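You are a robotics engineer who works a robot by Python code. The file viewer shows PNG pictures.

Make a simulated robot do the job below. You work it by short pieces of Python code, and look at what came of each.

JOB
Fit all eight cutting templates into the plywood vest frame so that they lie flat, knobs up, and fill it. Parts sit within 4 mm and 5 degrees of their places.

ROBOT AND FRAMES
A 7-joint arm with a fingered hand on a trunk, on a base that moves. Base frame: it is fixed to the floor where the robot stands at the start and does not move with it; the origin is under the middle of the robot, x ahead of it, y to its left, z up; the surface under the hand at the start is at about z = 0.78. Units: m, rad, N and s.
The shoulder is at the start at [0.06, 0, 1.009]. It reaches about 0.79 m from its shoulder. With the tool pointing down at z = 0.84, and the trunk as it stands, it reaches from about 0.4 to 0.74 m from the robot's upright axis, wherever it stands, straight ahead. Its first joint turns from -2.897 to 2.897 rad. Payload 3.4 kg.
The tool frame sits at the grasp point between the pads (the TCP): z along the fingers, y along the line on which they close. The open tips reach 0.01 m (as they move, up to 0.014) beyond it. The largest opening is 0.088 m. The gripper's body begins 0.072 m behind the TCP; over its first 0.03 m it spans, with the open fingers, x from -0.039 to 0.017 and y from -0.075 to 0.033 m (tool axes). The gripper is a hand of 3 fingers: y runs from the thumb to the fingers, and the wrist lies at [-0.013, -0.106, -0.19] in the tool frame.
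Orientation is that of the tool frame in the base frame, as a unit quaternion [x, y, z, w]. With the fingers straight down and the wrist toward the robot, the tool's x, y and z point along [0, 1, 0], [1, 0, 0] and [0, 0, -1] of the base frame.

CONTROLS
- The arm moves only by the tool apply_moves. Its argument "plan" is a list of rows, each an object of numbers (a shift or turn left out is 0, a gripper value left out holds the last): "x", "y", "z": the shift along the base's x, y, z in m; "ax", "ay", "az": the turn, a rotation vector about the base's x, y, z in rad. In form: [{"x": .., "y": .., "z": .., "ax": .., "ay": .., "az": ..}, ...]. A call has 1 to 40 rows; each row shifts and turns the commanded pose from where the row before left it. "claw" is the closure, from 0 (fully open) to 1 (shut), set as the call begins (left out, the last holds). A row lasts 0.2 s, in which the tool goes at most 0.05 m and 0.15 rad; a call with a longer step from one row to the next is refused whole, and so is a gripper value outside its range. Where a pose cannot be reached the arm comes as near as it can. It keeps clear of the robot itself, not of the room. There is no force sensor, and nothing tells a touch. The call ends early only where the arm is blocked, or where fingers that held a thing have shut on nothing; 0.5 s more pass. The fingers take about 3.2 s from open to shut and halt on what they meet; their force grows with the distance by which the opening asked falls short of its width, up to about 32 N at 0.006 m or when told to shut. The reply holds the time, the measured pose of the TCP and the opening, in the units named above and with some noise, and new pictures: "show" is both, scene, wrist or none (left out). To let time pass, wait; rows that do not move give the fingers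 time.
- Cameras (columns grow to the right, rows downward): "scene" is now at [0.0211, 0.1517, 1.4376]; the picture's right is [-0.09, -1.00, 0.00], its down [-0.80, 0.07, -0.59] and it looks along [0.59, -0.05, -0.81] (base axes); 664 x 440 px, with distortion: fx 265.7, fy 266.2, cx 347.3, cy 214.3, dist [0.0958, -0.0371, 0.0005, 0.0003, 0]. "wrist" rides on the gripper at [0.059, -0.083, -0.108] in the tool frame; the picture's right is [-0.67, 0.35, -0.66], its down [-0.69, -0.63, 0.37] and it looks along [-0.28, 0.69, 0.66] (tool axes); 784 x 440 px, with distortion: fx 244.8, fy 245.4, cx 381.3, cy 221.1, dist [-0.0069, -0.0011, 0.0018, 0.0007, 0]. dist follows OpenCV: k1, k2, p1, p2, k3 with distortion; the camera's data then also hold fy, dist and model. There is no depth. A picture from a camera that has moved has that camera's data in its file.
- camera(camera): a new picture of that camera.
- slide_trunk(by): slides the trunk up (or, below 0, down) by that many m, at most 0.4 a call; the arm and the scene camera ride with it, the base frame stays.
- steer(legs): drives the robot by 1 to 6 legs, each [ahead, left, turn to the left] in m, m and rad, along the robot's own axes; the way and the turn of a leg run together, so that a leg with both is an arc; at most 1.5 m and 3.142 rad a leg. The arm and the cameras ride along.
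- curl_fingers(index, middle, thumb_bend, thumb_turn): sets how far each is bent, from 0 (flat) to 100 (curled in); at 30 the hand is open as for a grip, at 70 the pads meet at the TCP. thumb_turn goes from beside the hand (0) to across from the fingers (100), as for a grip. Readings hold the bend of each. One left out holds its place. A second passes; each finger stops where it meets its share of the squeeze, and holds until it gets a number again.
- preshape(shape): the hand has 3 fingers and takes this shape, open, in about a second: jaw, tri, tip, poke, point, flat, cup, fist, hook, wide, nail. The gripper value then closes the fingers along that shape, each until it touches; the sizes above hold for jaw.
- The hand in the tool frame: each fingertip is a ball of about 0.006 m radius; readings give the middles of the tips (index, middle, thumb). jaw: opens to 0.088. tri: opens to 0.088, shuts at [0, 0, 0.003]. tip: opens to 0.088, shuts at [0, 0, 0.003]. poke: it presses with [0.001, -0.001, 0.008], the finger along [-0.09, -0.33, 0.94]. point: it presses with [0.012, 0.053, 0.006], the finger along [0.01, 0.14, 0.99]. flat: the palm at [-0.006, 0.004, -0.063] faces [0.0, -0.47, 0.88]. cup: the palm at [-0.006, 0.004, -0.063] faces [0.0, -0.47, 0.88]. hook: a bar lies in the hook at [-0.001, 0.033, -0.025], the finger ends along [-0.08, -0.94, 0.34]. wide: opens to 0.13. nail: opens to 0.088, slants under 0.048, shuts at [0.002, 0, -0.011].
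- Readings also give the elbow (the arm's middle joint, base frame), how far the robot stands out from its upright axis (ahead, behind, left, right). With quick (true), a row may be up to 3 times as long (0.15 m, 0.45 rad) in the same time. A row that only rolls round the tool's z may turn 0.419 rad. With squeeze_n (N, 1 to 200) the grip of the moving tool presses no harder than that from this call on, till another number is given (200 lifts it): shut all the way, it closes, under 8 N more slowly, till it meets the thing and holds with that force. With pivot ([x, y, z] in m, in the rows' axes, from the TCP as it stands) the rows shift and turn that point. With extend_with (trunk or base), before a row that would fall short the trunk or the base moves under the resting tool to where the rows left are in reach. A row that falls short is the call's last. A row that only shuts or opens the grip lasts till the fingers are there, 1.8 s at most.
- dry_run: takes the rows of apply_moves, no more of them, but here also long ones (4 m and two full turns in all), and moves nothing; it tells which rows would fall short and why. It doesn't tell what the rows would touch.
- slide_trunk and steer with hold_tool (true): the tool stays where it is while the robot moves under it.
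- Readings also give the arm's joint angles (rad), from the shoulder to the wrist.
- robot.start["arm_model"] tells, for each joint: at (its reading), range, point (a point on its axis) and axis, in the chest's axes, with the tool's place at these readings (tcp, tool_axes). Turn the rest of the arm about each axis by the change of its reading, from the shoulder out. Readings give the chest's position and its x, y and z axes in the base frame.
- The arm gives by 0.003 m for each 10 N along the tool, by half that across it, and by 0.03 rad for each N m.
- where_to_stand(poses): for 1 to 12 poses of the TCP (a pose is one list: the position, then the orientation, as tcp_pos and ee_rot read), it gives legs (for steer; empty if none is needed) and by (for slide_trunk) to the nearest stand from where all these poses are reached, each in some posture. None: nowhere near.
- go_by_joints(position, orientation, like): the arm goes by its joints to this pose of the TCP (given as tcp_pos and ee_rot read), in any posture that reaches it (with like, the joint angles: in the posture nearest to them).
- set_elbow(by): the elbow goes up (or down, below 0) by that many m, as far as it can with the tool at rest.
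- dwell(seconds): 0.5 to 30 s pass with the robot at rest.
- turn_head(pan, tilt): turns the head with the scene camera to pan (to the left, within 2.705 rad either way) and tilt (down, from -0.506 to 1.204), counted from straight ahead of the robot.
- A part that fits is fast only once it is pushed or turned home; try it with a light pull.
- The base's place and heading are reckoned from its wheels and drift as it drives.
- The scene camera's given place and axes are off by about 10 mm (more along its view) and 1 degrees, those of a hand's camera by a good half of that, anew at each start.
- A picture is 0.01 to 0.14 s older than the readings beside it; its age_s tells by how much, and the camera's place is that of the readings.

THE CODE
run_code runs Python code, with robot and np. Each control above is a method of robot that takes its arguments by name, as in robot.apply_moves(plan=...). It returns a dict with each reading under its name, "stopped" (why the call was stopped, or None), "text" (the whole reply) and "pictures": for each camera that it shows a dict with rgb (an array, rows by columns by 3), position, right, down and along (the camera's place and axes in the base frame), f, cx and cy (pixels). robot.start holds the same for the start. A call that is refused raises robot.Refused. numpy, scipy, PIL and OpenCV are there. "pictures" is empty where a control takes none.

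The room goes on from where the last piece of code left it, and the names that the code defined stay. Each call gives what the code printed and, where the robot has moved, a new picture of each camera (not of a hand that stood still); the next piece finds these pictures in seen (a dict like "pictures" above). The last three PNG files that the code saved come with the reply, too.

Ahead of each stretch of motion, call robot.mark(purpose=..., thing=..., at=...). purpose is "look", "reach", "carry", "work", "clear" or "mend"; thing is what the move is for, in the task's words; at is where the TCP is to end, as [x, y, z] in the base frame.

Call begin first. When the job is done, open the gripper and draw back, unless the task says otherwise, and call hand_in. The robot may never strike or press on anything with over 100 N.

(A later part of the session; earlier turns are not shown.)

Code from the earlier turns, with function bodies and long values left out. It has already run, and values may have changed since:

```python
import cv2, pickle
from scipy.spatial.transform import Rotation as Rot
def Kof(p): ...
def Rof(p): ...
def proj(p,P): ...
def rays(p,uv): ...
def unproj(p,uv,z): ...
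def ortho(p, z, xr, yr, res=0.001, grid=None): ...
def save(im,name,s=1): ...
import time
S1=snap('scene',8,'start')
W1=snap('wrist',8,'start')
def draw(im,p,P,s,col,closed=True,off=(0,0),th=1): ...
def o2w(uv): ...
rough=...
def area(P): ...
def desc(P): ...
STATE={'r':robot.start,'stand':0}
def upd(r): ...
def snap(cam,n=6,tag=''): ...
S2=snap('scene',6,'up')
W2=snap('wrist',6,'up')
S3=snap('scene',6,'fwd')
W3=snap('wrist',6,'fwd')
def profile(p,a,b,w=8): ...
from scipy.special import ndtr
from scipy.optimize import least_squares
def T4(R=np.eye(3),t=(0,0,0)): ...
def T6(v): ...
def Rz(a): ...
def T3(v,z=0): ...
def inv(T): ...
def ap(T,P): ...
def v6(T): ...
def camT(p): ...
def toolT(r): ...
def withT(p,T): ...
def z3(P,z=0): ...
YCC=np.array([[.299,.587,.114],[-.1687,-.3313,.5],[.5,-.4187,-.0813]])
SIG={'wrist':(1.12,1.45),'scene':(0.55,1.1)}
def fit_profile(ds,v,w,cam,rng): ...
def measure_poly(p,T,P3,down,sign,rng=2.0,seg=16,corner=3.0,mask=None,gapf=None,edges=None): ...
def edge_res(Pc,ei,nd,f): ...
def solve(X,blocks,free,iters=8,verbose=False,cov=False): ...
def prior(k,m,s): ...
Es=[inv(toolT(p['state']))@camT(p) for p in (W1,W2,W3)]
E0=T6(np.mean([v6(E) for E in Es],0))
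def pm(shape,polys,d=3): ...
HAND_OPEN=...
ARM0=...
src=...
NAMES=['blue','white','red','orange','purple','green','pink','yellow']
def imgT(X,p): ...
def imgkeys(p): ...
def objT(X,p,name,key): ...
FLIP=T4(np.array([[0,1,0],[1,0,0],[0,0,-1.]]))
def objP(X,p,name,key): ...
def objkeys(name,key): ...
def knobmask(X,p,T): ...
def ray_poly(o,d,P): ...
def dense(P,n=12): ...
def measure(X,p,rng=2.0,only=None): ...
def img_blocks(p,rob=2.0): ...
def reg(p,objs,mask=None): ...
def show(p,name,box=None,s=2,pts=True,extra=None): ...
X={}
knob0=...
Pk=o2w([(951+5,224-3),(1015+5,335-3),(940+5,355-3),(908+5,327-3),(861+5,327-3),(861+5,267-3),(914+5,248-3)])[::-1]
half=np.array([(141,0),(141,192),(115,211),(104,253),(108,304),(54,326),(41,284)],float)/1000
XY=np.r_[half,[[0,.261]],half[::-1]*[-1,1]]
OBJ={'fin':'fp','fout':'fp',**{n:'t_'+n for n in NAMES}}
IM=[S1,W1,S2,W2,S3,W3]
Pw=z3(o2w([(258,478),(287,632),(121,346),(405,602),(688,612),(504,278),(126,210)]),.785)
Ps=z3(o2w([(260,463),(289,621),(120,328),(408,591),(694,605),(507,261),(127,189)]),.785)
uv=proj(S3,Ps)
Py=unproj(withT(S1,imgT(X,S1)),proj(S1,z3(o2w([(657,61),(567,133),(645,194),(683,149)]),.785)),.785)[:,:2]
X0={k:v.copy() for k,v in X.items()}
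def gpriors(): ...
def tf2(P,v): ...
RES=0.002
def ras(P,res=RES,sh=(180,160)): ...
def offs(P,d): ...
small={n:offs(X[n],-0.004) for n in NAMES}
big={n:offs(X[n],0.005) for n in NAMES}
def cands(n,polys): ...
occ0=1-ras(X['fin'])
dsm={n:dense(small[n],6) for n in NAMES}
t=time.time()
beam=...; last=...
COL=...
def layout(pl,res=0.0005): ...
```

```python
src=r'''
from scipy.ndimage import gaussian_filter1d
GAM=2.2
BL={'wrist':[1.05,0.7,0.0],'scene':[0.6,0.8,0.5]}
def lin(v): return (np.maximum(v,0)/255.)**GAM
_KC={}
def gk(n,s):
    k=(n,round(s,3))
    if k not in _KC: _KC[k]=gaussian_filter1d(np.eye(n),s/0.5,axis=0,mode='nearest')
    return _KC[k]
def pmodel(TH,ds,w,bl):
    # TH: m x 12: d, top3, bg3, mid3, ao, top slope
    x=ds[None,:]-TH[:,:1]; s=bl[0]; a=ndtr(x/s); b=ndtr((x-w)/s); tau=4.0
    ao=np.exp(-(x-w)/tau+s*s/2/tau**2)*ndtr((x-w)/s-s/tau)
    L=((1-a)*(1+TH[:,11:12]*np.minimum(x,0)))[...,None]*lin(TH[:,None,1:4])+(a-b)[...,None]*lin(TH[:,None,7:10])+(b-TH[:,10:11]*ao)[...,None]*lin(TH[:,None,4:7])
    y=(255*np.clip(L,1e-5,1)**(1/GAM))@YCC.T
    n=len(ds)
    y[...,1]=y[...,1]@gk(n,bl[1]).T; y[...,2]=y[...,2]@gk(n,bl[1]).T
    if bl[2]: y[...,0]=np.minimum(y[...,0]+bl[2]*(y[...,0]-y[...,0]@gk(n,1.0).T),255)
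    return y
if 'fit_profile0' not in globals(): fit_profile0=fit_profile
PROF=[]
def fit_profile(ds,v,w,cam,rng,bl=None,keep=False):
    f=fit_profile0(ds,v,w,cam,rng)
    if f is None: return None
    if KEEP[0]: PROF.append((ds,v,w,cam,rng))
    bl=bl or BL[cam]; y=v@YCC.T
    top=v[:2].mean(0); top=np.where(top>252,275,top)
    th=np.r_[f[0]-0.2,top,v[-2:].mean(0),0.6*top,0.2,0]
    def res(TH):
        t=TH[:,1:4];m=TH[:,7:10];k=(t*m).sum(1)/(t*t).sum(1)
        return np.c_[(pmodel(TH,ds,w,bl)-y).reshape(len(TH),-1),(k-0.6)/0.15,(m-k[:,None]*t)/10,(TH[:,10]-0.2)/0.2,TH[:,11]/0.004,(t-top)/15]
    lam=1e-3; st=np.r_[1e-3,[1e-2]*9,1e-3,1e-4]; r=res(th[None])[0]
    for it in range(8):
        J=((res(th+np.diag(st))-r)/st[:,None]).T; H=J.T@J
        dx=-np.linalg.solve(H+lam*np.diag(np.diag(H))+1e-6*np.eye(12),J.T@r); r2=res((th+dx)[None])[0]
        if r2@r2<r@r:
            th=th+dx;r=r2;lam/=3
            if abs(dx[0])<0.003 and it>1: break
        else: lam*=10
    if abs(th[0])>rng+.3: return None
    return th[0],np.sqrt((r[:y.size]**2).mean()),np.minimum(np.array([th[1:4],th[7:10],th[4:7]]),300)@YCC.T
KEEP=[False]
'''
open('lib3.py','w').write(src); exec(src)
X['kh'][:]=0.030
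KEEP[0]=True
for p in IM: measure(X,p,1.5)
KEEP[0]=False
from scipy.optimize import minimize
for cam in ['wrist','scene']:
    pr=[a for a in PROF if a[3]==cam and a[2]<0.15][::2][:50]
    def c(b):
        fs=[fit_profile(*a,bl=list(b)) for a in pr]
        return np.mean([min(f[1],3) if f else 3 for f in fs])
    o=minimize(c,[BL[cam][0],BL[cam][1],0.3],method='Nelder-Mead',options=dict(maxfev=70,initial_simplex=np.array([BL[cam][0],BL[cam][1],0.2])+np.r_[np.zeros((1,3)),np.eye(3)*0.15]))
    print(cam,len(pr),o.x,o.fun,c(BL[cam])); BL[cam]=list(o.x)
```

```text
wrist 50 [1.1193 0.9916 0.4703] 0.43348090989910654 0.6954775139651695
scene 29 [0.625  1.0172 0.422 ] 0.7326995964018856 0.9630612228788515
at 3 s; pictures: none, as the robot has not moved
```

```python
def centroid(P):
    Q=np.roll(P,-1,0);c=P[:,0]*Q[:,1]-P[:,1]*Q[:,0]; return ((P+Q)*c[:,None]).sum(0)/(3*c.sum())
def symb():
    return [(['fin'],lambda X:((X['fin']-X['fin'][::-1]*[1,-1])/0.0002).ravel(),0),
            (['fin'],lambda X:np.array([X['fin'][0,0]+X['fin'][-1,0],X['fin'][0,1]-X['fin'][1,1]])/0.0002,0),
            (['fout'],lambda X:np.r_[((X['fout']-X['fout'][::-1]*[1,-1])).ravel(),X['fout'][0,1]-X['fout'][1,1]]/0.0002,0)]
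X['h0'][:]=0.006
_mp=measure_poly
import functools
measure_poly=functools.partial(_mp,seg=9)
def gpriors():
    b=[prior('ext_wrist',np.zeros(6),[.005,.005,.008]+[.009]*3),prior('ext_scene',np.zeros(6),[.01,.01,.015]+[.017]*3),
       prior('zt',[.78],.005),prior('hf',[.011],.003),prior('th',[.005],.002),prior('h0',[.005],.003),prior('fp',X0['fp'],[.01,.01,.05])]
    for n in NAMES+['fin','fout']: b.append(prior(n,X[n],.006))
    for k in X:
        if k.startswith('b_'): b.append(prior(k,[0],.15))
        if k.startswith('st') and k!='st0':
            k0='st%d'%(int(k[2:])-1); b.append(([k,k0],lambda X,k=k,k0=k0:(X[k]-X[k0])/[.006,.006,.01],0))
    return b+symb()
t=time.time()
for rng in (2,1.2):
    for p in IM: measure(X,p,rng)
    free=[k for k in X if k not in('st0','kh','kr','h0') and not k.startswith('t_')]
    o=solve(X,gpriors()+sum([img_blocks(p,2) for p in IM],[]),free,8,cov=True); print(o[:2],time.time()-t)
for k in ['ext_wrist','ext_scene','zt','hf','th','fp','st1']+[k for k in X if k[:2]=='b_']: print(k,X[k],o[2][k])
for n in NAMES+['fin','fout']: print(n,round(area(X[n])*1e6),desc(X[n]),centroid(X[n])*1000,o[2][n].max()*1000)
PL={n:v.copy() for n,v in last[0][1].items()}
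def place_edge(n,i,a,b):
    P=X[n];c,d=P[i],P[(i+1)%len(P)];th=np.arctan2(*(b-a)[::-1])-np.arctan2(*(d-c)[::-1]); return np.r_[a-tf2(c[None],np.r_[0,0,th])[0],th]
PL['red']=place_edge('red',3,X['fin'][14],X['fin'][0])
O=tf2(X['orange'],PL['orange']); PL['white']=place_edge('white',0,O[4],O[3])
def sdist(Pts,Q):
    A=Q[None];e=(np.roll(Q,-1,0)-Q)[None];d=Pts[:,None]-A
    t=np.clip((d*e).sum(2)/(e*e).sum(2),0,1); D=np.linalg.norm(d-t[...,None]*e,axis=2).min(1)
    B=A+e; c=((A[...,1]>Pts[:,None,1])!=(B[...,1]>Pts[:,None,1]))&(Pts[:,None,0]<A[...,0]+d[...,1]*e[...,0]/(e[...,1]+1e-15))
    return np.where(c.sum(1)%2==1,-D,D)
def epts(P,fr=(.2,.4,.6,.8)): return np.concatenate([P[i]+np.array(fr)[:,None]*(P[(i+1)%len(P)]-P[i]) for i in range(len(P))])
def gaps(pl,n,fr=(.2,.4,.6,.8)):
    Pts=tf2(epts(X[n],fr),pl[n])
    return np.min([-sdist(Pts,X['fin'])]+[sdist(Pts,tf2(X[m],v)) for m,v in pl.items() if m!=n],0)
def fit_layout(PL,fixed=()):
    ns=[n for n in NAMES if n not in fixed]
    def f(v):
        pl={**PL,**{n:v[3*i:3*i+3] for i,n in enumerate(ns)}}
        return np.concatenate([gaps(pl,n)-v[-1] for n in NAMES])*1000
    o=least_squares(f,np.r_[np.concatenate([PL[n] for n in ns]),0.001],x_scale=np.r_[[.001,.001,.02]*len(ns),.001],loss='soft_l1')
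    return {**PL,**{n:o.x[3*i:3*i+3] for i,n in enumerate(ns)}},o.x[-1],np.sqrt((o.fun**2).mean())
for i in range(4):
    P2=dict(PL);P2['white']=place_edge('white',i,O[4],O[3]); a=fit_layout(P2); print(i,a[1:])
    if i==0 or a[2]<best[2]: best=a
PL=best[0]
for n in NAMES: print(n,PL[n][:2],np.degrees(PL[n][2]),(gaps(PL,n)*1000).round(1))
save(layout(PL,0.0004),'a.png')
```

```text
(np.float64(116.25019485169352), 837) 1.59952974319458
(np.float64(113.78975214291414), 838) 3.1041340827941895
ext_wrist [ 0.0024 -0.0023  0.0008 -0.0056 -0.0062 -0.0011] [0.0027 0.0021 0.0029 0.0023 0.0017 0.002 ]
ext_scene [-0.0046  0.001   0.0091 -0.0166 -0.0022 -0.0019] [0.0026 0.0027 0.0038 0.0018 0.0024 0.0023]
zt [0.7788] [0.0037]
hf [0.0123] [0.0016]
th [0.0042] [0.0016]
fp [ 0.4882  0.0076 -0.0401] [0.0011 0.0011 0.0025]
st1 [ 0.0025 -0.0027 -0.0014] [0.0011 0.0013 0.0017]
b_wrist_white [0.1125] [0.0858]
b_wrist_all [0.0585] [0.0418]
b_scene_white [-0.0728] [0.056]
b_scene_all [-0.0215] [0.0253]
blue 9396 <0:113.4> 87.7 <1:148.1> 50.0 <2:79.7> 92.0 <3:108.8> 100.2 <4:90.1> 59.6 [ 1.7238 -0.9109] 1.3482971064578135
white 10427 <0:85.3> 108.5 <1:91.2> 97.1 <2:90.8> 102.4 <3:92.7> 100.9 [ 0.3598 -1.7293] 1.4463033378896397
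red 8165 <0:110.9> 85.5 <1:85.5> 104.7 <2:72.5> 109.5 <3:91.1> 67.7 [-3.907  -2.4658] 2.1986706791056307
orange 11664 <0:66.1> 130.9 <1:128.3> 32.1 <2:134.3> 80.5 <3:84.9> 106.6 <4:126.3> 89.9 [-1.873   0.6848] 4.587936065291976
purple 10876 <0:106.4> 45.6 <1:223.8> 41.9 <2:89.2> 58.5 <3:104.4> 52.8 <4:202.7> 37.6 <5:103.2> 63.7 <6:137.5> 48.1 <7:112.8> 71.4 [-0.7668  0.5926] 5.405308251151805
green 8539 <0:130.7> 75.0 <1:106.0> 105.8 <2:59.7> 104.5 <3:132.4> 55.4 <4:111.2> 35.6 [-1.8559  0.3094] 5.954509300337971
pink 10290 <0:207.1> 52.2 <1:104.5> 57.8 <2:92.4> 42.1 <3:217.4> 46.0 <4:127.9> 67.0 <5:72.4> 129.6 <6:78.4> 37.0 [-1.2757  1.8268] 5.356251882798533
yellow 6755 <0:61.6> 115.0 <1:76.5> 88.7 <2:91.9> 54.7 <3:129.9> 85.6 [-1.2534  3.7133] 5.926435292356912
fin 79005 <0:90.0> 192.1 <1:129.4> 32.7 <2:217.0> 41.6 <3:199.0> 50.1 <4:105.9> 59.8 <5:89.1> 47.8 <6:241.6> 39.7 <7:196.1> 39.7 <8:241.6> 47.8 <9:89.1> 59.8 <10:105.9> 50.1 <11:199.0> 41.6 <12:217.1> 32.8 <13:129.2> 192.0 <14:90.1> 283.8 [142.3125  -0.0098] 2.152830856092616
fout 118309 <0:90.0> 365.2 <1:90.0> 324.1 <2:90.0> 365.1 <3:90.0> 323.9 [162.5323   0.0028] 0.8279791560888137
0 (np.float64(0.0012384325856159772), np.float64(1.107069845759107))
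1 (np.float64(0.0011761123683290142), np.float64(1.6754161061149881))
2 (np.float64(0.0012530824945100058), np.float64(1.1390815057509551))
3 (np.float64(0.0011793854607399308), np.float64(1.6571717098396634))
blue [ 0.0469 -0.0788] 225.1848752558672 [1.7 1.4 1.1 0.8 1.8 1.5 1.2 0.9 0.8 0.9 1.  1.  1.7 1.5 1.3 1.1 0.8 0.7 0.5 0.4]
white [0.1398 0.0012] 148.04748871403402 [0.6 1.1 1.5 1.9 1.5 3.2 1.4 1.4 1.4 1.3 1.2 1.1 3.  0.7 0.8 1.4]
red [0.0495 0.1035] -250.240515598304 [0.2 0.6 1.  1.4 1.6 1.5 1.4 1.3 0.9 0.7 0.5 0.3 2.8 2.4 2.1 1.7]
orange [ 0.1463 -0.0935] 103.92469287525978 [0.9 1.3 1.7 2.1 0.6 0.9 1.1 1.3 1.3 1.3 1.3 1.4 1.9 1.5 1.1 0.6 0.7 1.  1.3 1.6]
purple [0.2467 0.061 ] 202.9396889121589 [ 7.2  4.4  1.6 -1.2  1.1  1.1  1.1  1.   0.8  0.7  0.7  0.7  0.7  0.9  1.1  1.4  2.3  2.   1.7  1.4  0.9  1.   1.2  1.3  1.4  1.4  1.4  1.4  1.2  1.2  1.3  1.3]
green [0.1483 0.0969] 5.699993283503663 [ 0.6  0.2 -0.3 -0.7  1.3  1.4  1.5  1.6  1.1  1.2  1.3  1.4  1.3  1.1  1.   0.9  2.7  2.7  2.6  2.6]
pink [ 0.2497 -0.0569] -113.1423412632012 [ 1.6  1.2  0.8  0.4  1.6  1.4  1.3  1.2  1.8  1.2  0.6  0.  -1.2  2.   5.2  8.4  1.3  1.3  1.2  1.2  1.3  1.4  1.3  1.3 -0.   0.8  1.5  2.3]
yellow [0.0385 0.0198] 142.10904787568748 [-1.2  0.6  2.4  4.2  1.   1.   0.9  0.8  0.5  1.8  3.   4.2  1.3  0.9  0.5  0.1]
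at 3 s; pictures: a.png
```

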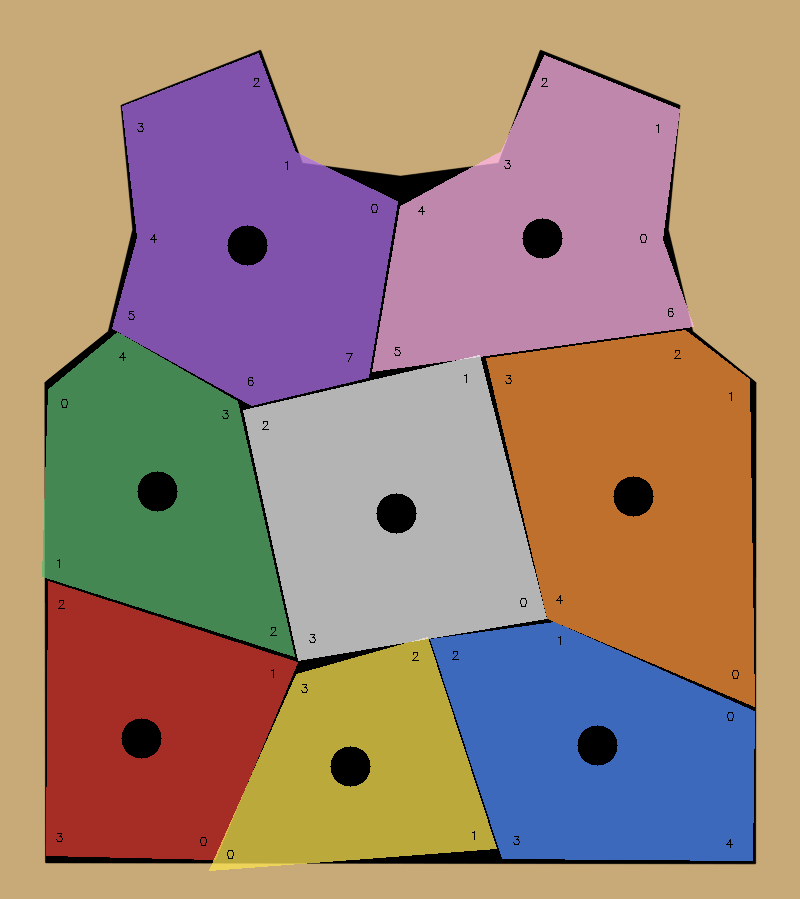

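```python
src=r'''
from scipy.interpolate import PchipInterpolator
def Rtool(psi): return Rz(psi)@FLIP[:3,:3]
def yaw_of(R): return np.arctan2(R[1,1]-R[0,0],R[0,1]+R[1,0])
def wrap(a): return (a+np.pi)%(2*np.pi)-np.pi
def mkrows(pts,dpsi=0.0,tilt=None,vmax=0.04,wmax=0.135,turn=(0,1),rad=0.03,nmin=2,vend=0.008,acc=0.012):
    """polyline with rounded corners; the yaw runs over the share `turn` of its length"""
    pts=[np.array(p,float) for p in pts]; C=[pts[0]]
    for a,b,c in zip(pts[:-2],pts[1:-1],pts[2:]):
        la,lc=np.linalg.norm(a-b),np.linalg.norm(c-b)
        u=b+(a-b)/la*min(rad,la*0.5); v=b+(c-b)/lc*min(rad,lc*0.5)
        C+=[(1-t)**2*u+2*t*(1-t)*b+t*t*v for t in np.linspace(0,1,12)]
    C=np.array(C+[pts[-1]]); s=np.r_[0,np.cumsum(np.linalg.norm(np.diff(C,axis=0),axis=1)+1e-9)]; L=s[-1]
    u=np.linspace(0,1,801); P=np.c_[[np.interp(u*L,s,C[:,k]) for k in range(3)]].T
    f=np.clip((u-turn[0])/(turn[1]-turn[0]),0,1); f=0.5*f+0.5*f*f*(3-2*f)
    tilt=np.zeros(3) if tilt is None else np.array(tilt,float)
    ang=np.hypot(abs(dpsi),np.linalg.norm(tilt))
    d=np.minimum(u,1-u)*L; v=np.minimum(vmax,np.sqrt((vend*0.5)**2+2*acc*d*np.minimum(1,d/0.04+0.15)))
    w=np.minimum(wmax,np.sqrt(0.03**2+2*0.05*np.minimum(f,1-f)*ang))
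    dt=np.maximum(np.diff(u)*L/(0.5*(v[1:]+v[:-1])),np.diff(f)*ang/(0.5*(w[1:]+w[:-1]))); t=np.r_[0,np.cumsum(dt)]
    n=max(nmin,int(np.ceil(t[-1]))); tk=np.linspace(0,t[-1],n+1)
    Pk=np.c_[[np.interp(tk,t,P[:,k]) for k in range(3)]].T; fk=np.interp(tk,t,f)
    Rk=[Rot.from_rotvec([0,0,dpsi*x])*Rot.from_rotvec(tilt*x) for x in fk]
    return [dict(zip(['x','y','z','ax','ay','az'],[float(x) for x in np.r_[Pk[i+1]-Pk[i],(Rk[i+1]*Rk[i].inv()).as_rotvec()]])) for i in range(n)]
def carry_rows(a,b,dpsi,h=0.875,**k):
    a=np.array(a,float);b=np.array(b,float); pts=[a]
    if h-a[2]>0.004: pts.append(np.r_[a[:2],h])
    if h-b[2]>0.004: pts.append(np.r_[b[:2],h])
    pts.append(b); L=sum(np.linalg.norm(q-p) for p,q in zip(pts[:-1],pts[1:]))
    return mkrows(pts,dpsi,turn=(max(0,h-a[2])*0.5/L,1-max(0,h-b[2])*0.5/L),**k)
def brief(r): print({k:r[k] for k in ['clock','tcp_pos','ee_rot','grip_width','bend','fingertips','joint angles','elbow','robot x, y, heading','chest position']},'yaw',round(np.degrees(yaw_of(toolT(r)[:3,:3])),2))
def go(rows,**k):
    r=upd(robot.apply_moves(plan=rows,**k)); brief(r); return r
def target(n): return T3(X['fp'])@T3(PL[n])
'''
open('lib4.py','w').write(src); exec(src)
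X['fin'][6]=[.2835,-.0405];X['fin'][8]=[.2835,.0405];X['fin'][7]=[.2635,0]
for rng in (1.2,1.0):
    for p in IM: measure(X,p,rng)
    print(solve(X,gpriors()+[prior('fin',X['fin'],.0015)]+sum([img_blocks(p,2) for p in IM],[]),free,8))
print(desc(X['fin']))
for p in IM: print(p['id'],[(m['e'],round(m['d'],2)) for m in p['M']['fin'] if m['e'] in(5,6,7,8)])
cur=np.array(STATE['r']['tcp_pos']); psi=0; rows=[]
def row(d,a): return dict(x=float(d[0]),y=float(d[1]),z=float(d[2]),az=float(a))
for n,p0,rot in [('blue',80,-137.1),('purple',-117,200.6),('green',-20,3.4)]:
    a=np.r_[X['t_'+n][:2],0.80]; b=np.r_[target(n)[:2,3],0.807]
    for P,ps in [(a+[0,0,.07],p0),(a,p0),(a+[0,0,.07],p0),(b+[0,0,.07],p0+rot),(b,p0+rot),(b+[0,0,.07],p0+rot)]:
        k=2 if abs(ps-psi)>170 else 1
        rows+=[row((P-cur)/k,np.radians(ps-psi)/k)]*k;cur=P;psi=ps
    print(n,len(rows),robot.dry_run(plan=rows)['text'])
```

```text
(np.float64(114.56768695369036), 871)
(np.float64(110.09605329901852), 871)
<0:90.0> 191.9 <1:129.4> 32.7 <2:217.0> 41.7 <3:199.0> 49.9 <4:105.9> 59.4 <5:90.0> 43.2 <6:223.5> 44.8 <7:230.4> 44.8 <8:223.5> 43.2 <9:90.0> 59.4 <10:105.9> 49.9 <11:199.0> 41.7 <12:217.1> 32.8 <13:129.2> 191.8 <14:90.1> 283.5
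0 []
1 []
2 []
3 [(6, np.float64(-0.59)), (7, np.float64(-0.08)), (7, np.float64(-0.05)), (8, np.float64(0.19))]
4 [(7, np.float64(0.17)), (7, np.float64(-0.05))]
5 [(7, np.float64(0.1)), (8, np.float64(0.05)), (8, np.float64(0.04))]
blue 6 would fall short: row 4, 5 (row 4: joint 4, 5 at its end (1 is at the shoulder); short by 0.186 m and 1.257 rad; another posture of the arm reaches the last pose; with extend_with the robot looks for a place from which the rows are in reach)
fingertips at the last pose, as now bent (base frame): [[0.563, -0.114, 0.875], [0.552, -0.123, 0.874], [0.505, -0.034, 0.876]]
purple 13 would fall short: row 4, 5 (row 4: joint 4, 5 at its end (1 is at the shoulder); short by 0.186 m and 1.257 rad; another posture of the arm reaches the last pose; with extend_with the robot looks for a place from which the rows are in reach)
fingertips at the last pose, as now bent (base frame): [[0.738, 0.105, 0.875], [0.752, 0.105, 0.874], [0.732, 0.006, 0.876]]
green 19 would fall short: row 4, 5 (row 4: joint 4, 5 at its end (1 is at the shoulder); short by 0.186 m and 1.257 rad; another posture of the arm reaches the last pose; with extend_with the robot looks for a place from which the rows are in reach)
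fingertips at the last pose, as now bent (base frame): [[0.689, 0.086, 0.875], [0.686, 0.073, 0.874], [0.593, 0.11, 0.876]]
at 3 s; pictures: scene, wrist
```

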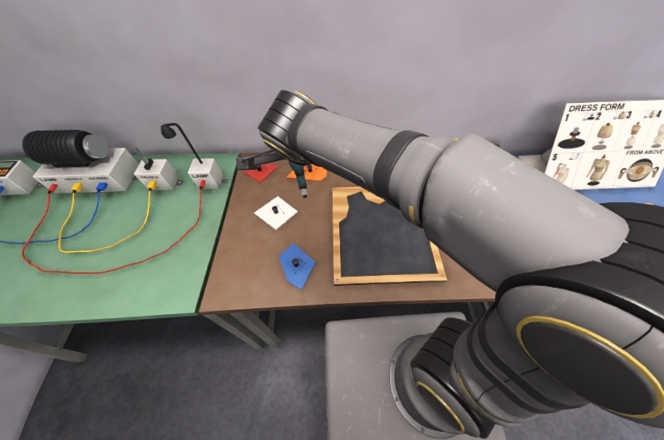

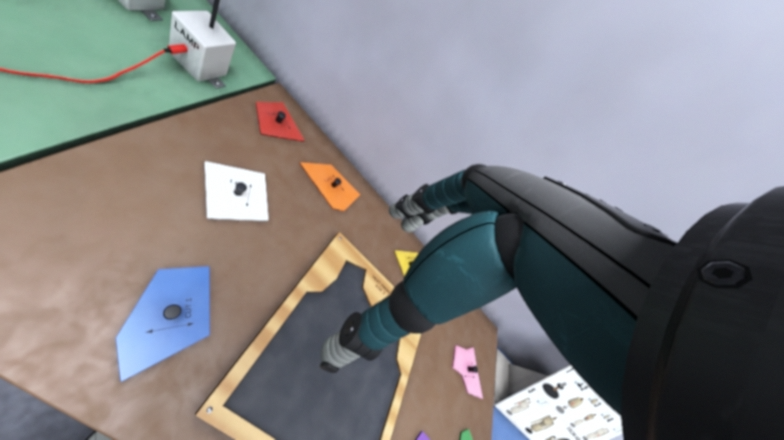

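```python
src=r'''
AM=robot.start['arm_model']; A_at=np.array(AM['at']);A_p=np.array(AM['point']);A_a=np.array(AM['axis']);A_a=A_a/np.linalg.norm(A_a,axis=1,keepdims=True);A_r=np.array(AM['range'])
def orthn(R): u,s,vt=np.linalg.svd(R); return u@vt
A_T=T4(orthn(np.array(AM['tool_axes']).T),AM['tcp'])
def fk(q):
    T=np.eye(4);ps=[];ax=[]
    for i in range(7):
        ps.append(ap(T,A_p[i]));ax.append(T[:3,:3]@A_a[i])
        R=cv2.Rodrigues(A_a[i]*(q[i]-A_at[i]))[0]; T=T@T4(R,A_p[i]-R@A_p[i])
    T=T@A_T; ps=np.array(ps);ax=np.array(ax)
    return T,np.r_[np.cross(ax,T[:3,3]-ps).T,ax.T],ps
def chestT(r): return T4(orthn(np.array(r['chest axes']).T),r['chest position'])
def simrows(q,C,rows):
    q=np.array(q,float); T=C@fk(q)[0]; Q=[q.copy()]; err=0; W=[]
    for rw in rows:
        d=np.array([rw.get(k,0) for k in 'xyz']); a=np.array([rw.get(k,0) for k in('ax','ay','az')])
        n=int(max(np.linalg.norm(d)/0.015,np.linalg.norm(a)/0.05))+1
        for s in range(n):
            T=T4(cv2.Rodrigues(a/n)[0]@T[:3,:3],T[:3,3]+d/n); G=inv(C)@T
            for it in range(3):
                F,J,ps=fk(q); e=np.r_[G[:3,3]-F[:3,3],cv2.Rodrigues(G[:3,:3]@F[:3,:3].T)[0].ravel()]
                Ji=J.T@np.linalg.inv(J@J.T+1e-5*np.eye(6)); z=np.zeros(7); z[2]=-0.03*q[2]*(it==0)
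                q=q+Ji@e+(np.eye(7)-Ji@J)@z
            err=max(err,np.linalg.norm(e[:3]))
        Q.append(q.copy()); W.append(ap(C,ps[5]))
    return np.array(Q),err,np.array(W)
def report(Q,err):
    print(' end',Q[-1].round(2),'margin',np.minimum(Q-A_r[:,0],A_r[:,1]-Q).min(0).round(2),'min|q6| %.2f maxstep %.2f err %.4f n %d'%(np.abs(Q[:,5]).min(),np.abs(np.diff(Q,axis=0)).max(),err,len(Q)-1))
'''
open('lib5.py','w').write(src); exec(src)
r=STATE['r']; C=chestT(r); print(v6(C@fk(r['joint angles'])[0]),r['tcp_pos'])
cur=np.array(r['tcp_pos']); psi=0; qq=r['joint angles']; rows=[]
for n,p0,rot in [('blue',15,-137.1),('purple',-135,200.6),('green',-20,3.4)]:
    a=np.r_[X['t_'+n][:2],0.80]; b=np.r_[target(n)[:2,3],0.807]
    for P,ps in [(a,p0),(b,p0+rot)]:
        rw=carry_rows(cur,P,np.radians(ps-psi)); Q,e,W=simrows(qq,C,rw); print(n,end='');report(Q,e); qq=Q[-1]
        k=2 if abs(ps-psi)>170 else 1
        h=max(0,.875-cur[2])
        rows+=[row([0,0,h],0)]+[row((np.r_[P[:2],.875]-cur-[0,0,h])/k,np.radians(ps-psi)/k)]*k+[row([0,0,P[2]-.875],0)];cur=P;psi=ps
    print(n,len(rows),robot.dry_run(plan=rows)['text'].split('\n')[0])
```

```text
[ 0.5801  0.2116  1.1281  2.2161  2.226  -0.0018] [0.5791, 0.2135, 1.1285]
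blue end [-0.78  0.75  0.03  2.09 -2.24  0.43  2.72] margin [1.96 1.31 2.47 0.37 0.62 1.18 0.28] min|q6| 0.31 maxstep 0.36 err 0.0000 n 13
blue end [-0.26  0.79 -0.22  1.99 -0.48  0.84  2.61] margin [1.92 1.27 2.32 0.27 0.62 1.08 0.28] min|q6| 0.34 maxstep 0.25 err 0.0000 n 26
blue 6 every row is in reach
purple end [ 0.26  0.98 -0.27  1.61 -0.5   0.88  2.31] margin [2.61 1.08 2.26 0.52 2.35 1.03 0.39] min|q6| 0.84 maxstep 0.10 err 0.0000 n 13
purple end [ 0.57  1.26  0.74  1.31 -3.24 -0.6   1.75] margin [ 2.08  0.8   1.78  0.39 -0.4   1.08  0.43] min|q6| 0.03 maxstep 0.24 err 0.0000 n 34
purple 13 every row is in reach
green end [ 1.18  1.17  0.32  1.23 -2.68 -0.31  1.96] margin [ 1.67  0.8   1.82  0.87 -0.38  1.37  0.99] min|q6| 0.31 maxstep 0.12 err 0.0000 n 20
green end [ 0.15  0.82  0.51  2.09 -2.08  0.69  2.38] margin [1.69 0.89 1.96 0.3  0.19 1.31 0.63] min|q6| 0.00 maxstep 0.18 err 0.0000 n 21
green 19 every row is in reach
at 3 s; pictures: scene, wrist
```

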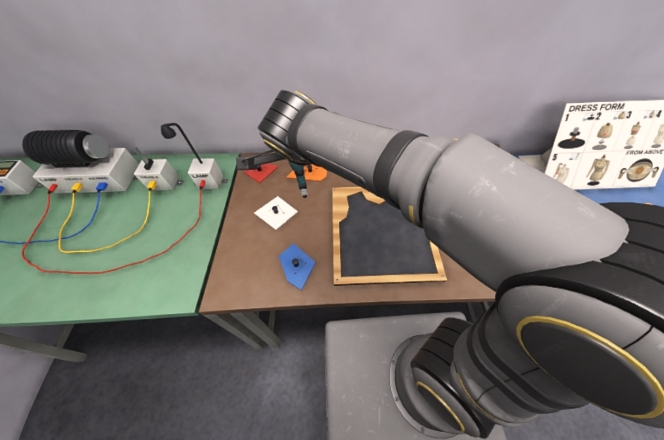

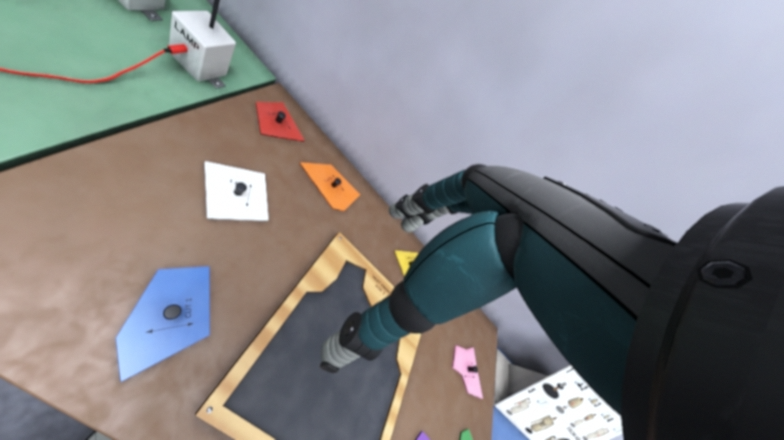

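```python
def w2o(P): return ap(inv(T3(X['st%d'%STATE['stand']])),P)
r=STATE['r']; cur=np.array(r['tcp_pos'])
g=w2o(np.r_[X['t_blue'][:2]+centroid(X['blue']),0.85])
rows=mkrows([cur,g+[0,0,.08],g],np.radians(15),turn=(0,0.85),rad=0.08)
robot.mark(purpose='reach',thing='blue cutting template',at=[float(g[0]),float(g[1]),0.80])
r=go(rows,claw=0.52)
W4=snap('wrist',8,'pre blue');S4=snap('scene',6,'pre blue')
print(g,W4['position'])
save(W4['rgb'][100:400,200:560],'a.png',3.5)
```

```text
{'clock': 7.1, 'tcp_pos': [0.5455, 0.2817, 0.851], 'ee_rot': [0.606, 0.795, 0.0, 0.001], 'grip_width': 0.0416, 'bend': [51.0, 51.0, 50.0, 100.0], 'fingertips': [[0.0054, 0.0272, 0.0025], [-0.0093, 0.0268, 0.0027], [-0.0003, -0.0279, 0.002]], 'joint angles': [-0.857, 0.565, -0.04, 2.154, -1.988, 0.335, 2.485], 'elbow': [0.3336, 0.1288, 1.3104], 'robot x, y, heading': [0.1667, -0.0006, 0.004], 'chest position': [0.1644, 0.0025, 1.1086]} yaw 15.37
[0.546  0.2827 0.85  ] [0.4509 0.3171 0.9584]
at 7 s; pictures: scene, wrist, a.png
```

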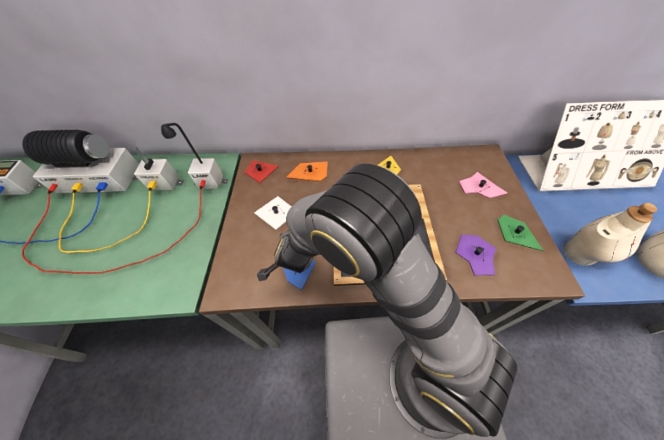

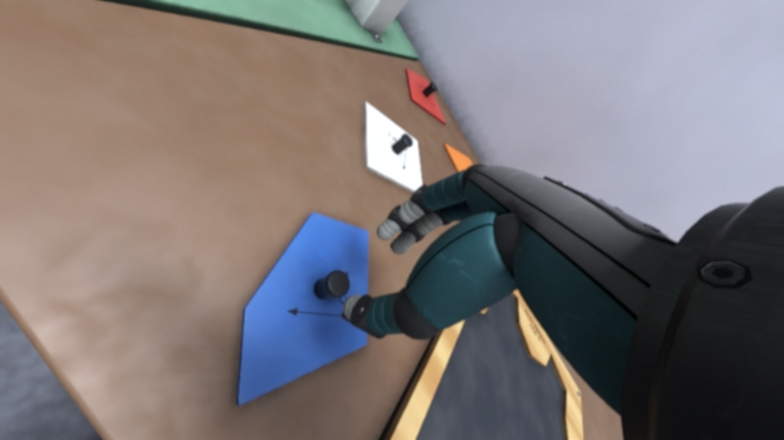

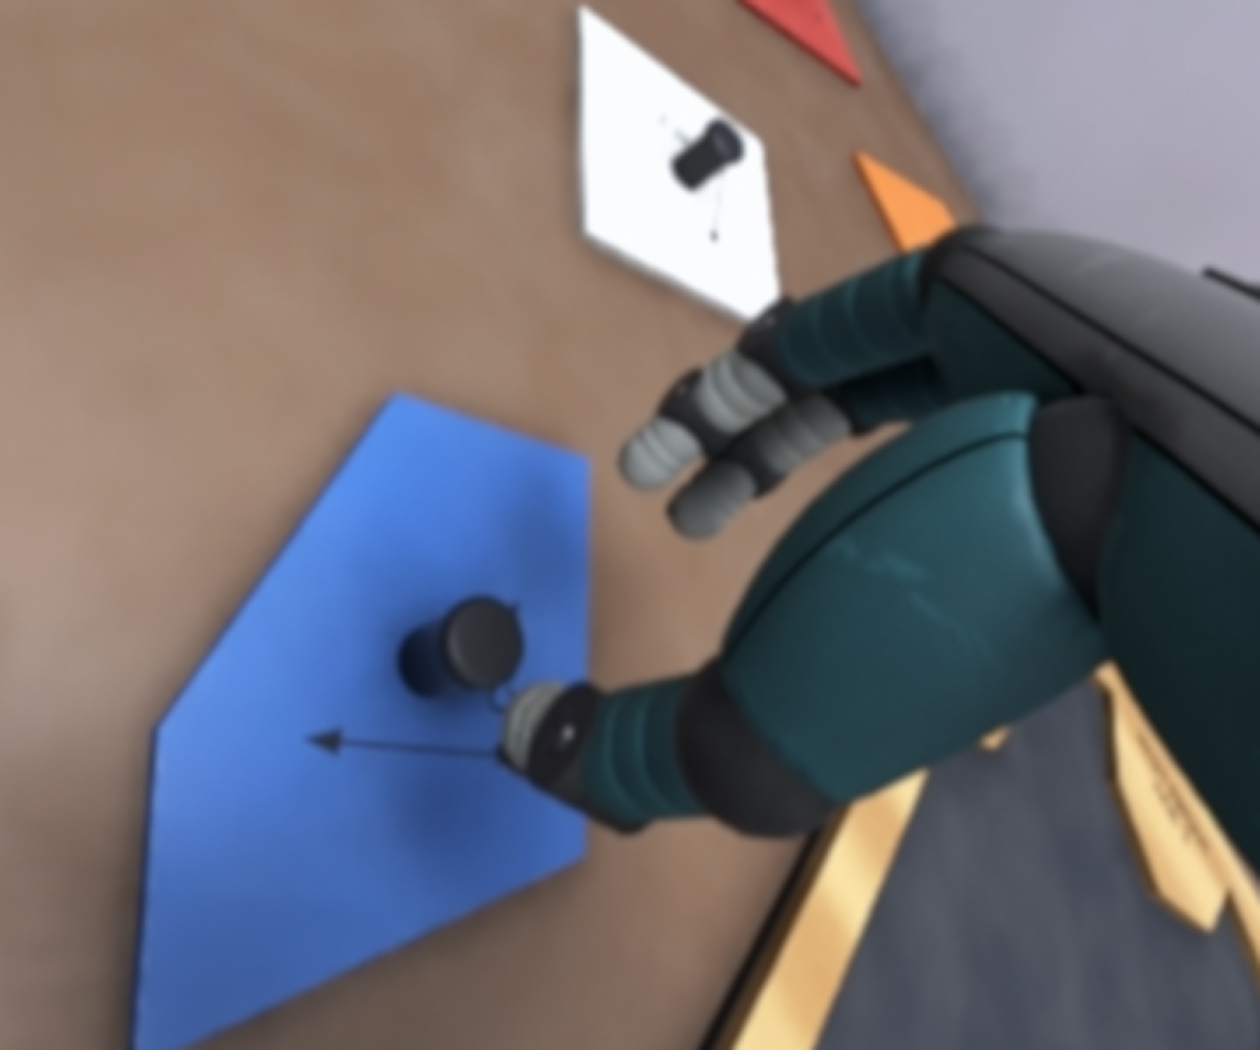

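```python
src=r'''
def armmask(p,T=None):
    st=p['state']; q=withT(p,camT(p)@T6(X['ext_scene'])); C=chestT(st); F,J,ps=fk(st['joint angles']); ps=ap(C,ps); F=C@F
    cam=ap(F,[.059,-.083,-.108]); palm=ap(F,[-.01,-.02,-.085])
    caps=[(ps[0],ps[1],.085,.08),(ps[1],ps[3],.062,.062),(ps[3],ps[3],.072,.072),(ps[3],ps[4],.064,.06),(ps[4],ps[5],.056,.052),(ps[5],ps[5],.06,.06),(ps[5],palm,.052,.04),(cam,ap(F,[0,-.06,-.13]),.028,.018)]
    caps+=[(palm,ap(F,t),.04,.014) for t in st['fingertips']]
    m=np.zeros(p['rgb'].shape[:2],np.uint8); U=Rot.random(150,random_state=1).apply([1,0,0])
    for a,b,ra,rb in caps:
        uv=proj(q,np.r_[a+U*ra,b+U*rb]); uv=uv[np.abs(uv).max(1)<3000]
        if len(uv)>2: cv2.fillConvexPoly(m,cv2.convexHull(np.round(uv).astype(np.int32)),1)
    cv2.fillPoly(m,[np.array([(324,318),(468,310),(530,440),(324,440)],np.int32)],1)
    return m>0
_a=np.linspace(0,2*np.pi,48,endpoint=False); CIR=np.c_[np.cos(_a),np.sin(_a)]
_b=np.linspace(0,2*np.pi,180,endpoint=False); DIRS=np.c_[np.cos(_b),np.sin(_b)]
def knob_parts(X,p,name):
    q=withT(p,imgT(X,p)); To=objT(X,p,name,p['objs'][name]); c=X['k_'+name]; kh=X['kh'][0]; hh=X['hh'][0]
    return [proj(q,ap(To,np.r_[z3(c+CIR*r,z0),z3(c+CIR*r,z1)])) for r,z0,z1 in((X['kr'][0],X['th'][0],kh-hh),(X['kr'][1],kh-hh,kh))]
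def knob_sd(parts,uv):
    return np.min([((uv@DIRS.T)-(Q@DIRS.T).max(0)).max(1) for Q in parts],0)
def measure_knob(X,p,name,rng=3.5):
    parts=knob_parts(X,p,name); H,W=p['rgb'].shape[:2]; A=np.concatenate(parts)
    if A.min()<8 or A[:,0].max()>W-9 or A[:,1].max()>H-9: return None
    q=withT(p,imgT(X,p)); PP=proj(q,dense(objP(X,p,name,p['objs'][name]))); out=[]; I=lin(p['rgbf']).max(2).astype(np.float32)
    for Q in parts:
        h=cv2.convexHull(Q.astype(np.float32)).reshape(-1,2).astype(float); h=np.r_[h,h[:1]]
        s=np.r_[0,np.cumsum(np.linalg.norm(np.diff(h,axis=0),axis=1))]
        for t in np.arange(0,s[-1],2.5):
            u=np.array([np.interp(t,s,h[:,0]),np.interp(t,s,h[:,1])])
            d=knob_sd(parts,u+np.array([[0,0],[.3,0],[-.3,0],[0,.3],[0,-.3]]))
            if d[0]<-0.05: continue
            n=np.array([d[1]-d[2],d[3]-d[4]]);n/=np.linalg.norm(n)
            ds=np.arange(-rng,rng+.01,.25); G=(u+ds[:,None]*n).astype(np.float32)
            if p['mask'][np.round(G[:,1]).astype(int),np.round(G[:,0]).astype(int)].any() or sdist(G[-1:].astype(float),PP)[0]>-1: continue
            v=cv2.remap(I,G[None,:,0].copy(),G[None,:,1].copy(),cv2.INTER_CUBIC)[0]
            if v[-1]<2.0*v.min(): continue
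            g=gaussian_filter1d(np.gradient(v),2); i=np.argmax(g)
            if i in(0,len(g)-1): continue
            out.append(u+n*(ds[i]+.25*.5*(g[i-1]-g[i+1])/(g[i-1]-2*g[i]+g[i+1])))
    return np.array(out) if len(out)>4 else None
def measure_knobs(X,p,rng=3.5,only=None):
    p['K']={}
    for n in p['objs']:
        if n in NAMES and (only is None or n in only):
            u=measure_knob(X,p,n,rng if p['cam']=='wrist' else 2.0)
            if u is not None: p['K'][n]=u
def knob_blocks(p):
    bl=[]
    for n,u in p.get('K',{}).items():
        bk='bk_%s_%s'%(p['cam'],'white' if n=='white' else 'all')
        bl.append((imgkeys(p)+objkeys(n,p['objs'][n])[1:]+['k_'+n,'kh','hh','kr',bk],lambda X,n=n,u=u,bk=bk:(knob_sd(knob_parts(X,p,n),u)-X[bk][0])/0.4,2.0))
    return bl
def tipuv(X,p,P): return proj(withT(p,E0@T6(X['ext_wrist'])),P)
def tip_block(p,idx,uv,sg=0.8):
    P=np.array(p['state']['fingertips'])[idx]; uv=np.array(uv,float)
    return (['ext_wrist'],lambda X:((tipuv(X,p,P)-uv)/sg).ravel(),0)
def vtool(p): return imgT(X,p)@inv(T6(X['ext_wrist']))@inv(E0)
def kpriors():
    return [prior('kh',[.03],.004),prior('hh',[.005],.001),prior('kr',[.007,.009],.002)]+[prior(k,[0],.3) for k in X if k.startswith('bk_')]+[(['k_'+n,n],lambda X,n=n:(X['k_'+n]-centroid(X[n]))/.003,0) for n in NAMES]
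'''
open('lib6.py','w').write(src); exec(src)
HAND_HALF=pm(W1['rgb'].shape,[[(376,229),(392,208),(410,198),(420,185),(440,179),(470,165),(500,165),(570,188),(680,238),(720,208),(784,185),(784,440),(622,440),(620,415),(585,380),(550,338),(517,290),(470,316),(440,330),(424,340),(402,333),(378,338),(342,317),(346,298),(356,294),(372,297),(404,289),(420,254),(456,222),(440,226),(400,255),(390,248),(390,240),(380,239)]],2)
for n in NAMES: X['k_'+n]=centroid(X[n])
X['hh']=np.array([.005])
for c in ['wrist','scene']:
    for k in ['white','all']: X['bk_%s_%s'%(c,k)]=np.zeros(1)
reg(W4,OBJ,HAND_HALF); reg(S4,OBJ,armmask(S4)); IM+=[W4,S4]
print(tipuv(X,W4,W4['state']['fingertips']))
def allblocks(ims): return gpriors()+kpriors()+sum([img_blocks(p,2)+knob_blocks(p) for p in ims],[])
def allfree(): return [k for k in X if k not in('st0',) and not k.startswith('t_')]
def pr(o):
    print(o[:2])
    for k in ['ext_wrist','ext_scene','zt','hf','h0','th','kh','hh','kr','fp','st%d'%STATE['stand']]+[k for k in X if k[:2]=='b_' or k[:3]=='bk_']: print(k,X[k],o[2].get(k))
t=time.time()
for p in (W4,S4):
    measure(X,p,4); solve(X,img_blocks(p,4),['n%d'%p['id']]); print(X['n%d'%p['id']])
for rng in (2,1.2):
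    for p in IM: measure(X,p,rng if p['id']>5 else 1.2); measure_knobs(X,p)
    o=solve(X,allblocks(IM)+[prior('fin',X['fin'],.0015)],allfree(),6,cov=True); print(o[:2],time.time()-t)
pr(o)
for n in NAMES+['fin']: print(n,round(area(X[n])*1e6),desc(X[n]),(X.get('k_'+n,0)-centroid(X[n]))*1000,o[2][n].max()*1000)
for p in IM: print(X['n%d'%p['id']])
print(tipuv(X,W4,W4['state']['fingertips']))
show(W4,'a.png',(220,50,620,440),3); show(S4,'b.png',(230,140,560,300),4)
```

```text
[[381.0706 234.2189]
 [395.0605 249.1524]
 [351.4324 312.5963]]
[-0.0034  0.0003  0.0006 -0.0011  0.0006 -0.0003]
[-0.0007  0.0003 -0.0015  0.0001  0.0002  0.0004]
(np.float64(253.4871894743664), 1489) 4.336477279663086
(np.float64(251.63542239333069), 1501) 7.452518463134766
(np.float64(251.63542239333069), 1501)
ext_wrist [ 0.0031 -0.0015  0.0025 -0.005  -0.0063 -0.0003] [0.0026 0.002  0.0027 0.002  0.0014 0.0019]
ext_scene [-0.0033  0.0007  0.011  -0.0155 -0.0028 -0.0013] [0.0023 0.0025 0.0034 0.0015 0.0021 0.0022]
zt [0.7792] [0.0037]
hf [0.0123] [0.0015]
h0 [0.005] [0.003]
th [0.0048] [0.0015]
kh [0.0281] [0.0015]
hh [0.0039] [0.0005]
kr [0.0082 0.0096] [0.0001 0.0001]
fp [ 0.489   0.007  -0.0405] [0.001  0.0011 0.0023]
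st1 [ 0.0013 -0.002  -0.0016] [0.0009 0.0011 0.0014]
b_wrist_white [0.1119] [0.085]
b_wrist_all [-0.0172] [0.0293]
b_scene_white [-0.0681] [0.0545]
b_scene_all [-0.0577] [0.0205]
bk_wrist_white [-0.2875] [0.0657]
bk_wrist_all [-0.0409] [0.0606]
bk_scene_white [-0.0779] [0.0878]
bk_scene_all [0.0433] [0.048]
blue 9391 <0:113.5> 87.6 <1:148.0> 50.2 <2:79.6> 92.0 <3:109.0> 100.1 <4:90.0> 59.5 [-0.0517 -0.0478] 1.257924260743334
white 10393 <0:85.2> 108.4 <1:91.2> 96.9 <2:90.8> 102.2 <3:92.8> 100.7 [0.2806 0.1609] 1.4075902792566801
red 8212 <0:110.8> 85.9 <1:85.5> 105.3 <2:72.1> 109.9 <3:91.6> 67.5 [0.5201 0.2342] 1.8768471448362356
orange 11682 <0:65.8> 130.6 <1:130.5> 32.1 <2:132.3> 81.9 <3:84.1> 107.5 <4:127.2> 89.1 [ 0.4407 -0.1922] 4.429487826011076
purple 10875 <0:106.7> 45.2 <1:222.7> 41.7 <2:90.6> 58.2 <3:103.6> 53.5 <4:203.4> 38.0 <5:101.7> 63.6 <6:138.8> 48.0 <7:112.5> 71.3 [ 0.1566 -0.1774] 5.3284727922972515
green 8706 <0:133.8> 78.9 <1:106.3> 106.7 <2:59.1> 105.7 <3:132.4> 60.3 <4:108.4> 31.0 [ 0.7929 -0.3099] 4.825434860812065
pink 10330 <0:206.5> 54.6 <1:104.6> 56.3 <2:95.1> 42.4 <3:215.4> 43.7 <4:129.7> 69.4 <5:70.2> 130.6 <6:78.5> 35.2 [0.2822 0.206 ] 5.301633377905837
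yellow 6847 <0:63.3> 113.6 <1:76.9> 90.5 <2:90.2> 56.5 <3:129.6> 84.6 [-0.8916 -0.248 ] 5.946708527653684
fin 78295 <0:90.0> 191.6 <1:129.4> 32.7 <2:217.2> 41.9 <3:198.8> 49.6 <4:106.4> 59.5 <5:89.0> 43.7 <6:222.6> 45.2 <7:233.1> 45.2 <8:222.6> 43.7 <9:89.0> 59.5 <10:106.4> 49.5 <11:198.8> 41.9 <12:217.3> 32.8 <13:129.3> 191.5 <14:90.1> 282.7 [-141.6506    0.011 ] 0.9227918977448368
[ 0.0003 -0.      0.0005 -0.0006  0.      0.0005]
[0.0004 0.0001 0.0006 0.0007 0.0005 0.0003]
[-0.0001  0.      0.0002  0.0002  0.0005 -0.0005]
[ 0.     -0.0002 -0.0015 -0.0003  0.0002 -0.    ]
[ 0.0002 -0.0002 -0.0001 -0.     -0.0006 -0.0002]
[ 0.0016 -0.0003  0.0004 -0.0004 -0.0012  0.0001]
[-0.0018  0.0004  0.0006 -0.0003  0.0001 -0.0004]
[-0.0004  0.0001 -0.0006  0.0002  0.      0.0001]
[[380.6202 234.181 ]
 [394.7435 249.2103]
 [350.6571 313.3713]]
at 7 s; pictures: a.png, b.png
```

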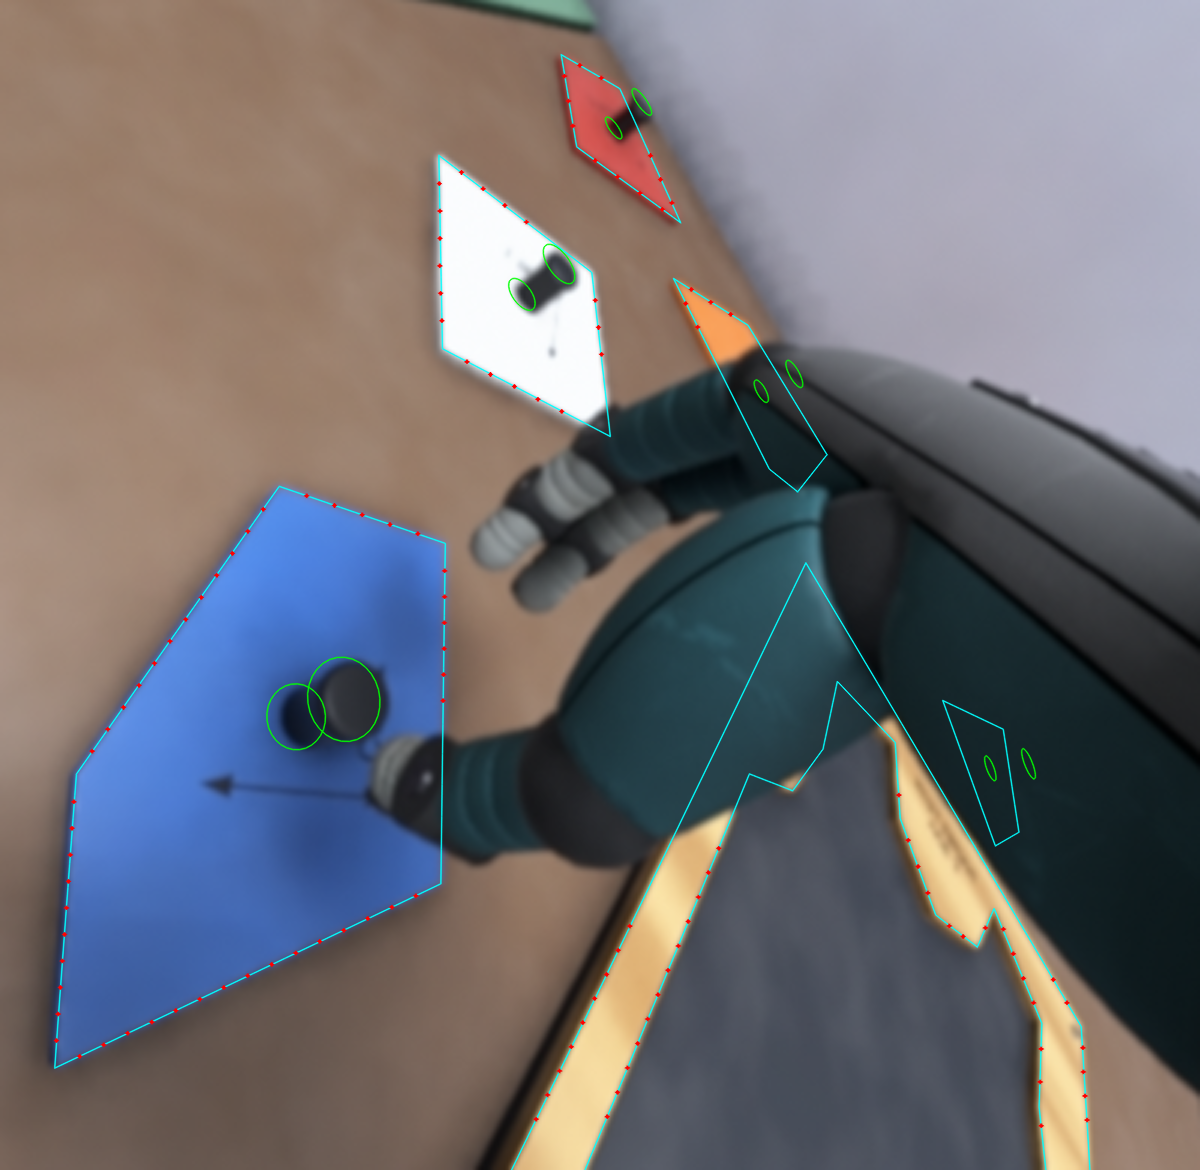

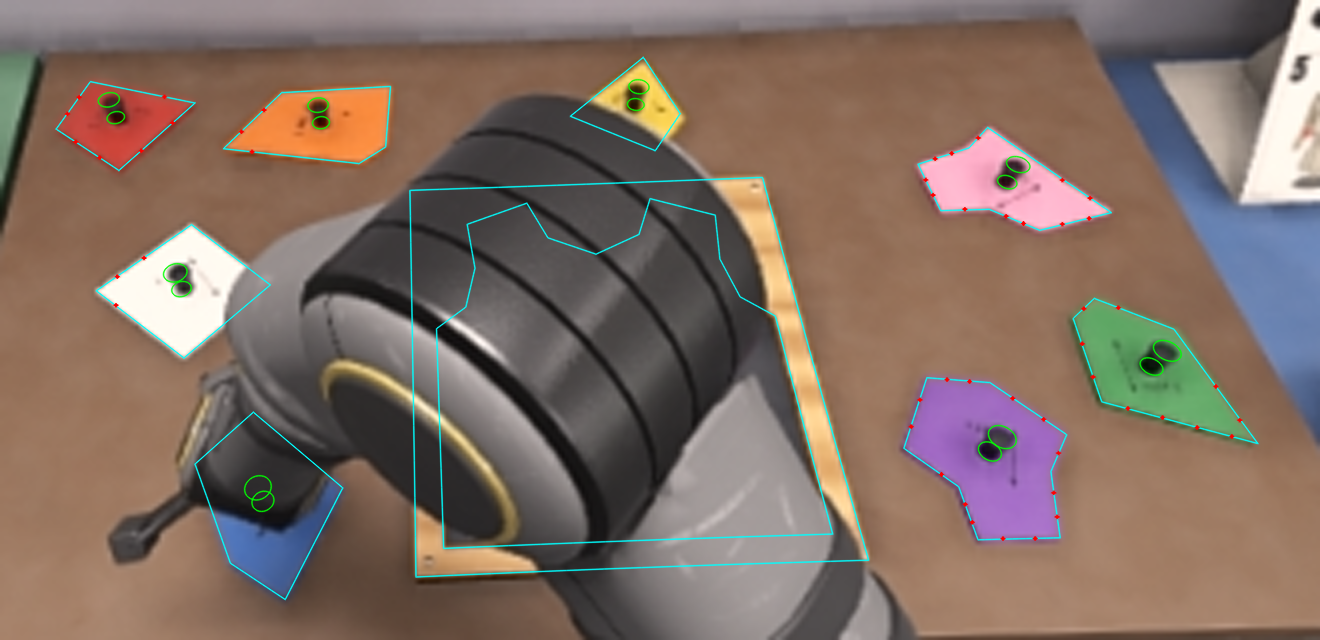

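```python
def recenter():
    for n in NAMES:
        c=X['k_'+n].copy(); X[n]=X[n]-c; X['k_'+n]=np.zeros(2)
        for k in X:
            if k.split('_')[0] in('t','p') and k.split('_')[1]==n: X[k][:2]=tf2(c[None],X[k])[0]
            if k.split('_')[0]=='h' and k.split('_')[1]==n: X[k][:2]=tf2(c[None],X[k][[0,1,5]])[0]
        PL[n][:2]=tf2(c[None],PL[n])[0]
recenter()
ims=[]
for p in (W3,W4):
    im=cv2.resize(p['rgb'][180:390,300:450],None,fx=5,fy=5,interpolation=cv2.INTER_CUBIC)
    U=Rot.random(600,random_state=1).apply([1,0,0])
    for t in p['state']['fingertips']:
        uv=(tipuv(X,p,np.array(t)+U*.006)-[300,180]+.5)*5-.5
        cv2.polylines(im,[cv2.convexHull(np.round(uv).astype(np.int32))],True,(255,0,0),1,cv2.LINE_AA)
    ims.append(im)
save(np.concatenate(ims,1),'a.png')
V=vtool(W4); print(v6(V),np.degrees(yaw_of(V[:3,:3])),V[:3,2])
print('knob base in tool',ap(inv(V),np.r_[X['t_blue'][:2],X['zt']]))
```

```text
[ 0.5473  0.2797  0.8485 -1.9063 -2.4957  0.0046] 15.253495949083902 [-0.0027 -0.0017 -1.    ]
knob base in tool [-0.0012  0.0019  0.0693]
at 7 s; pictures: a.png
```

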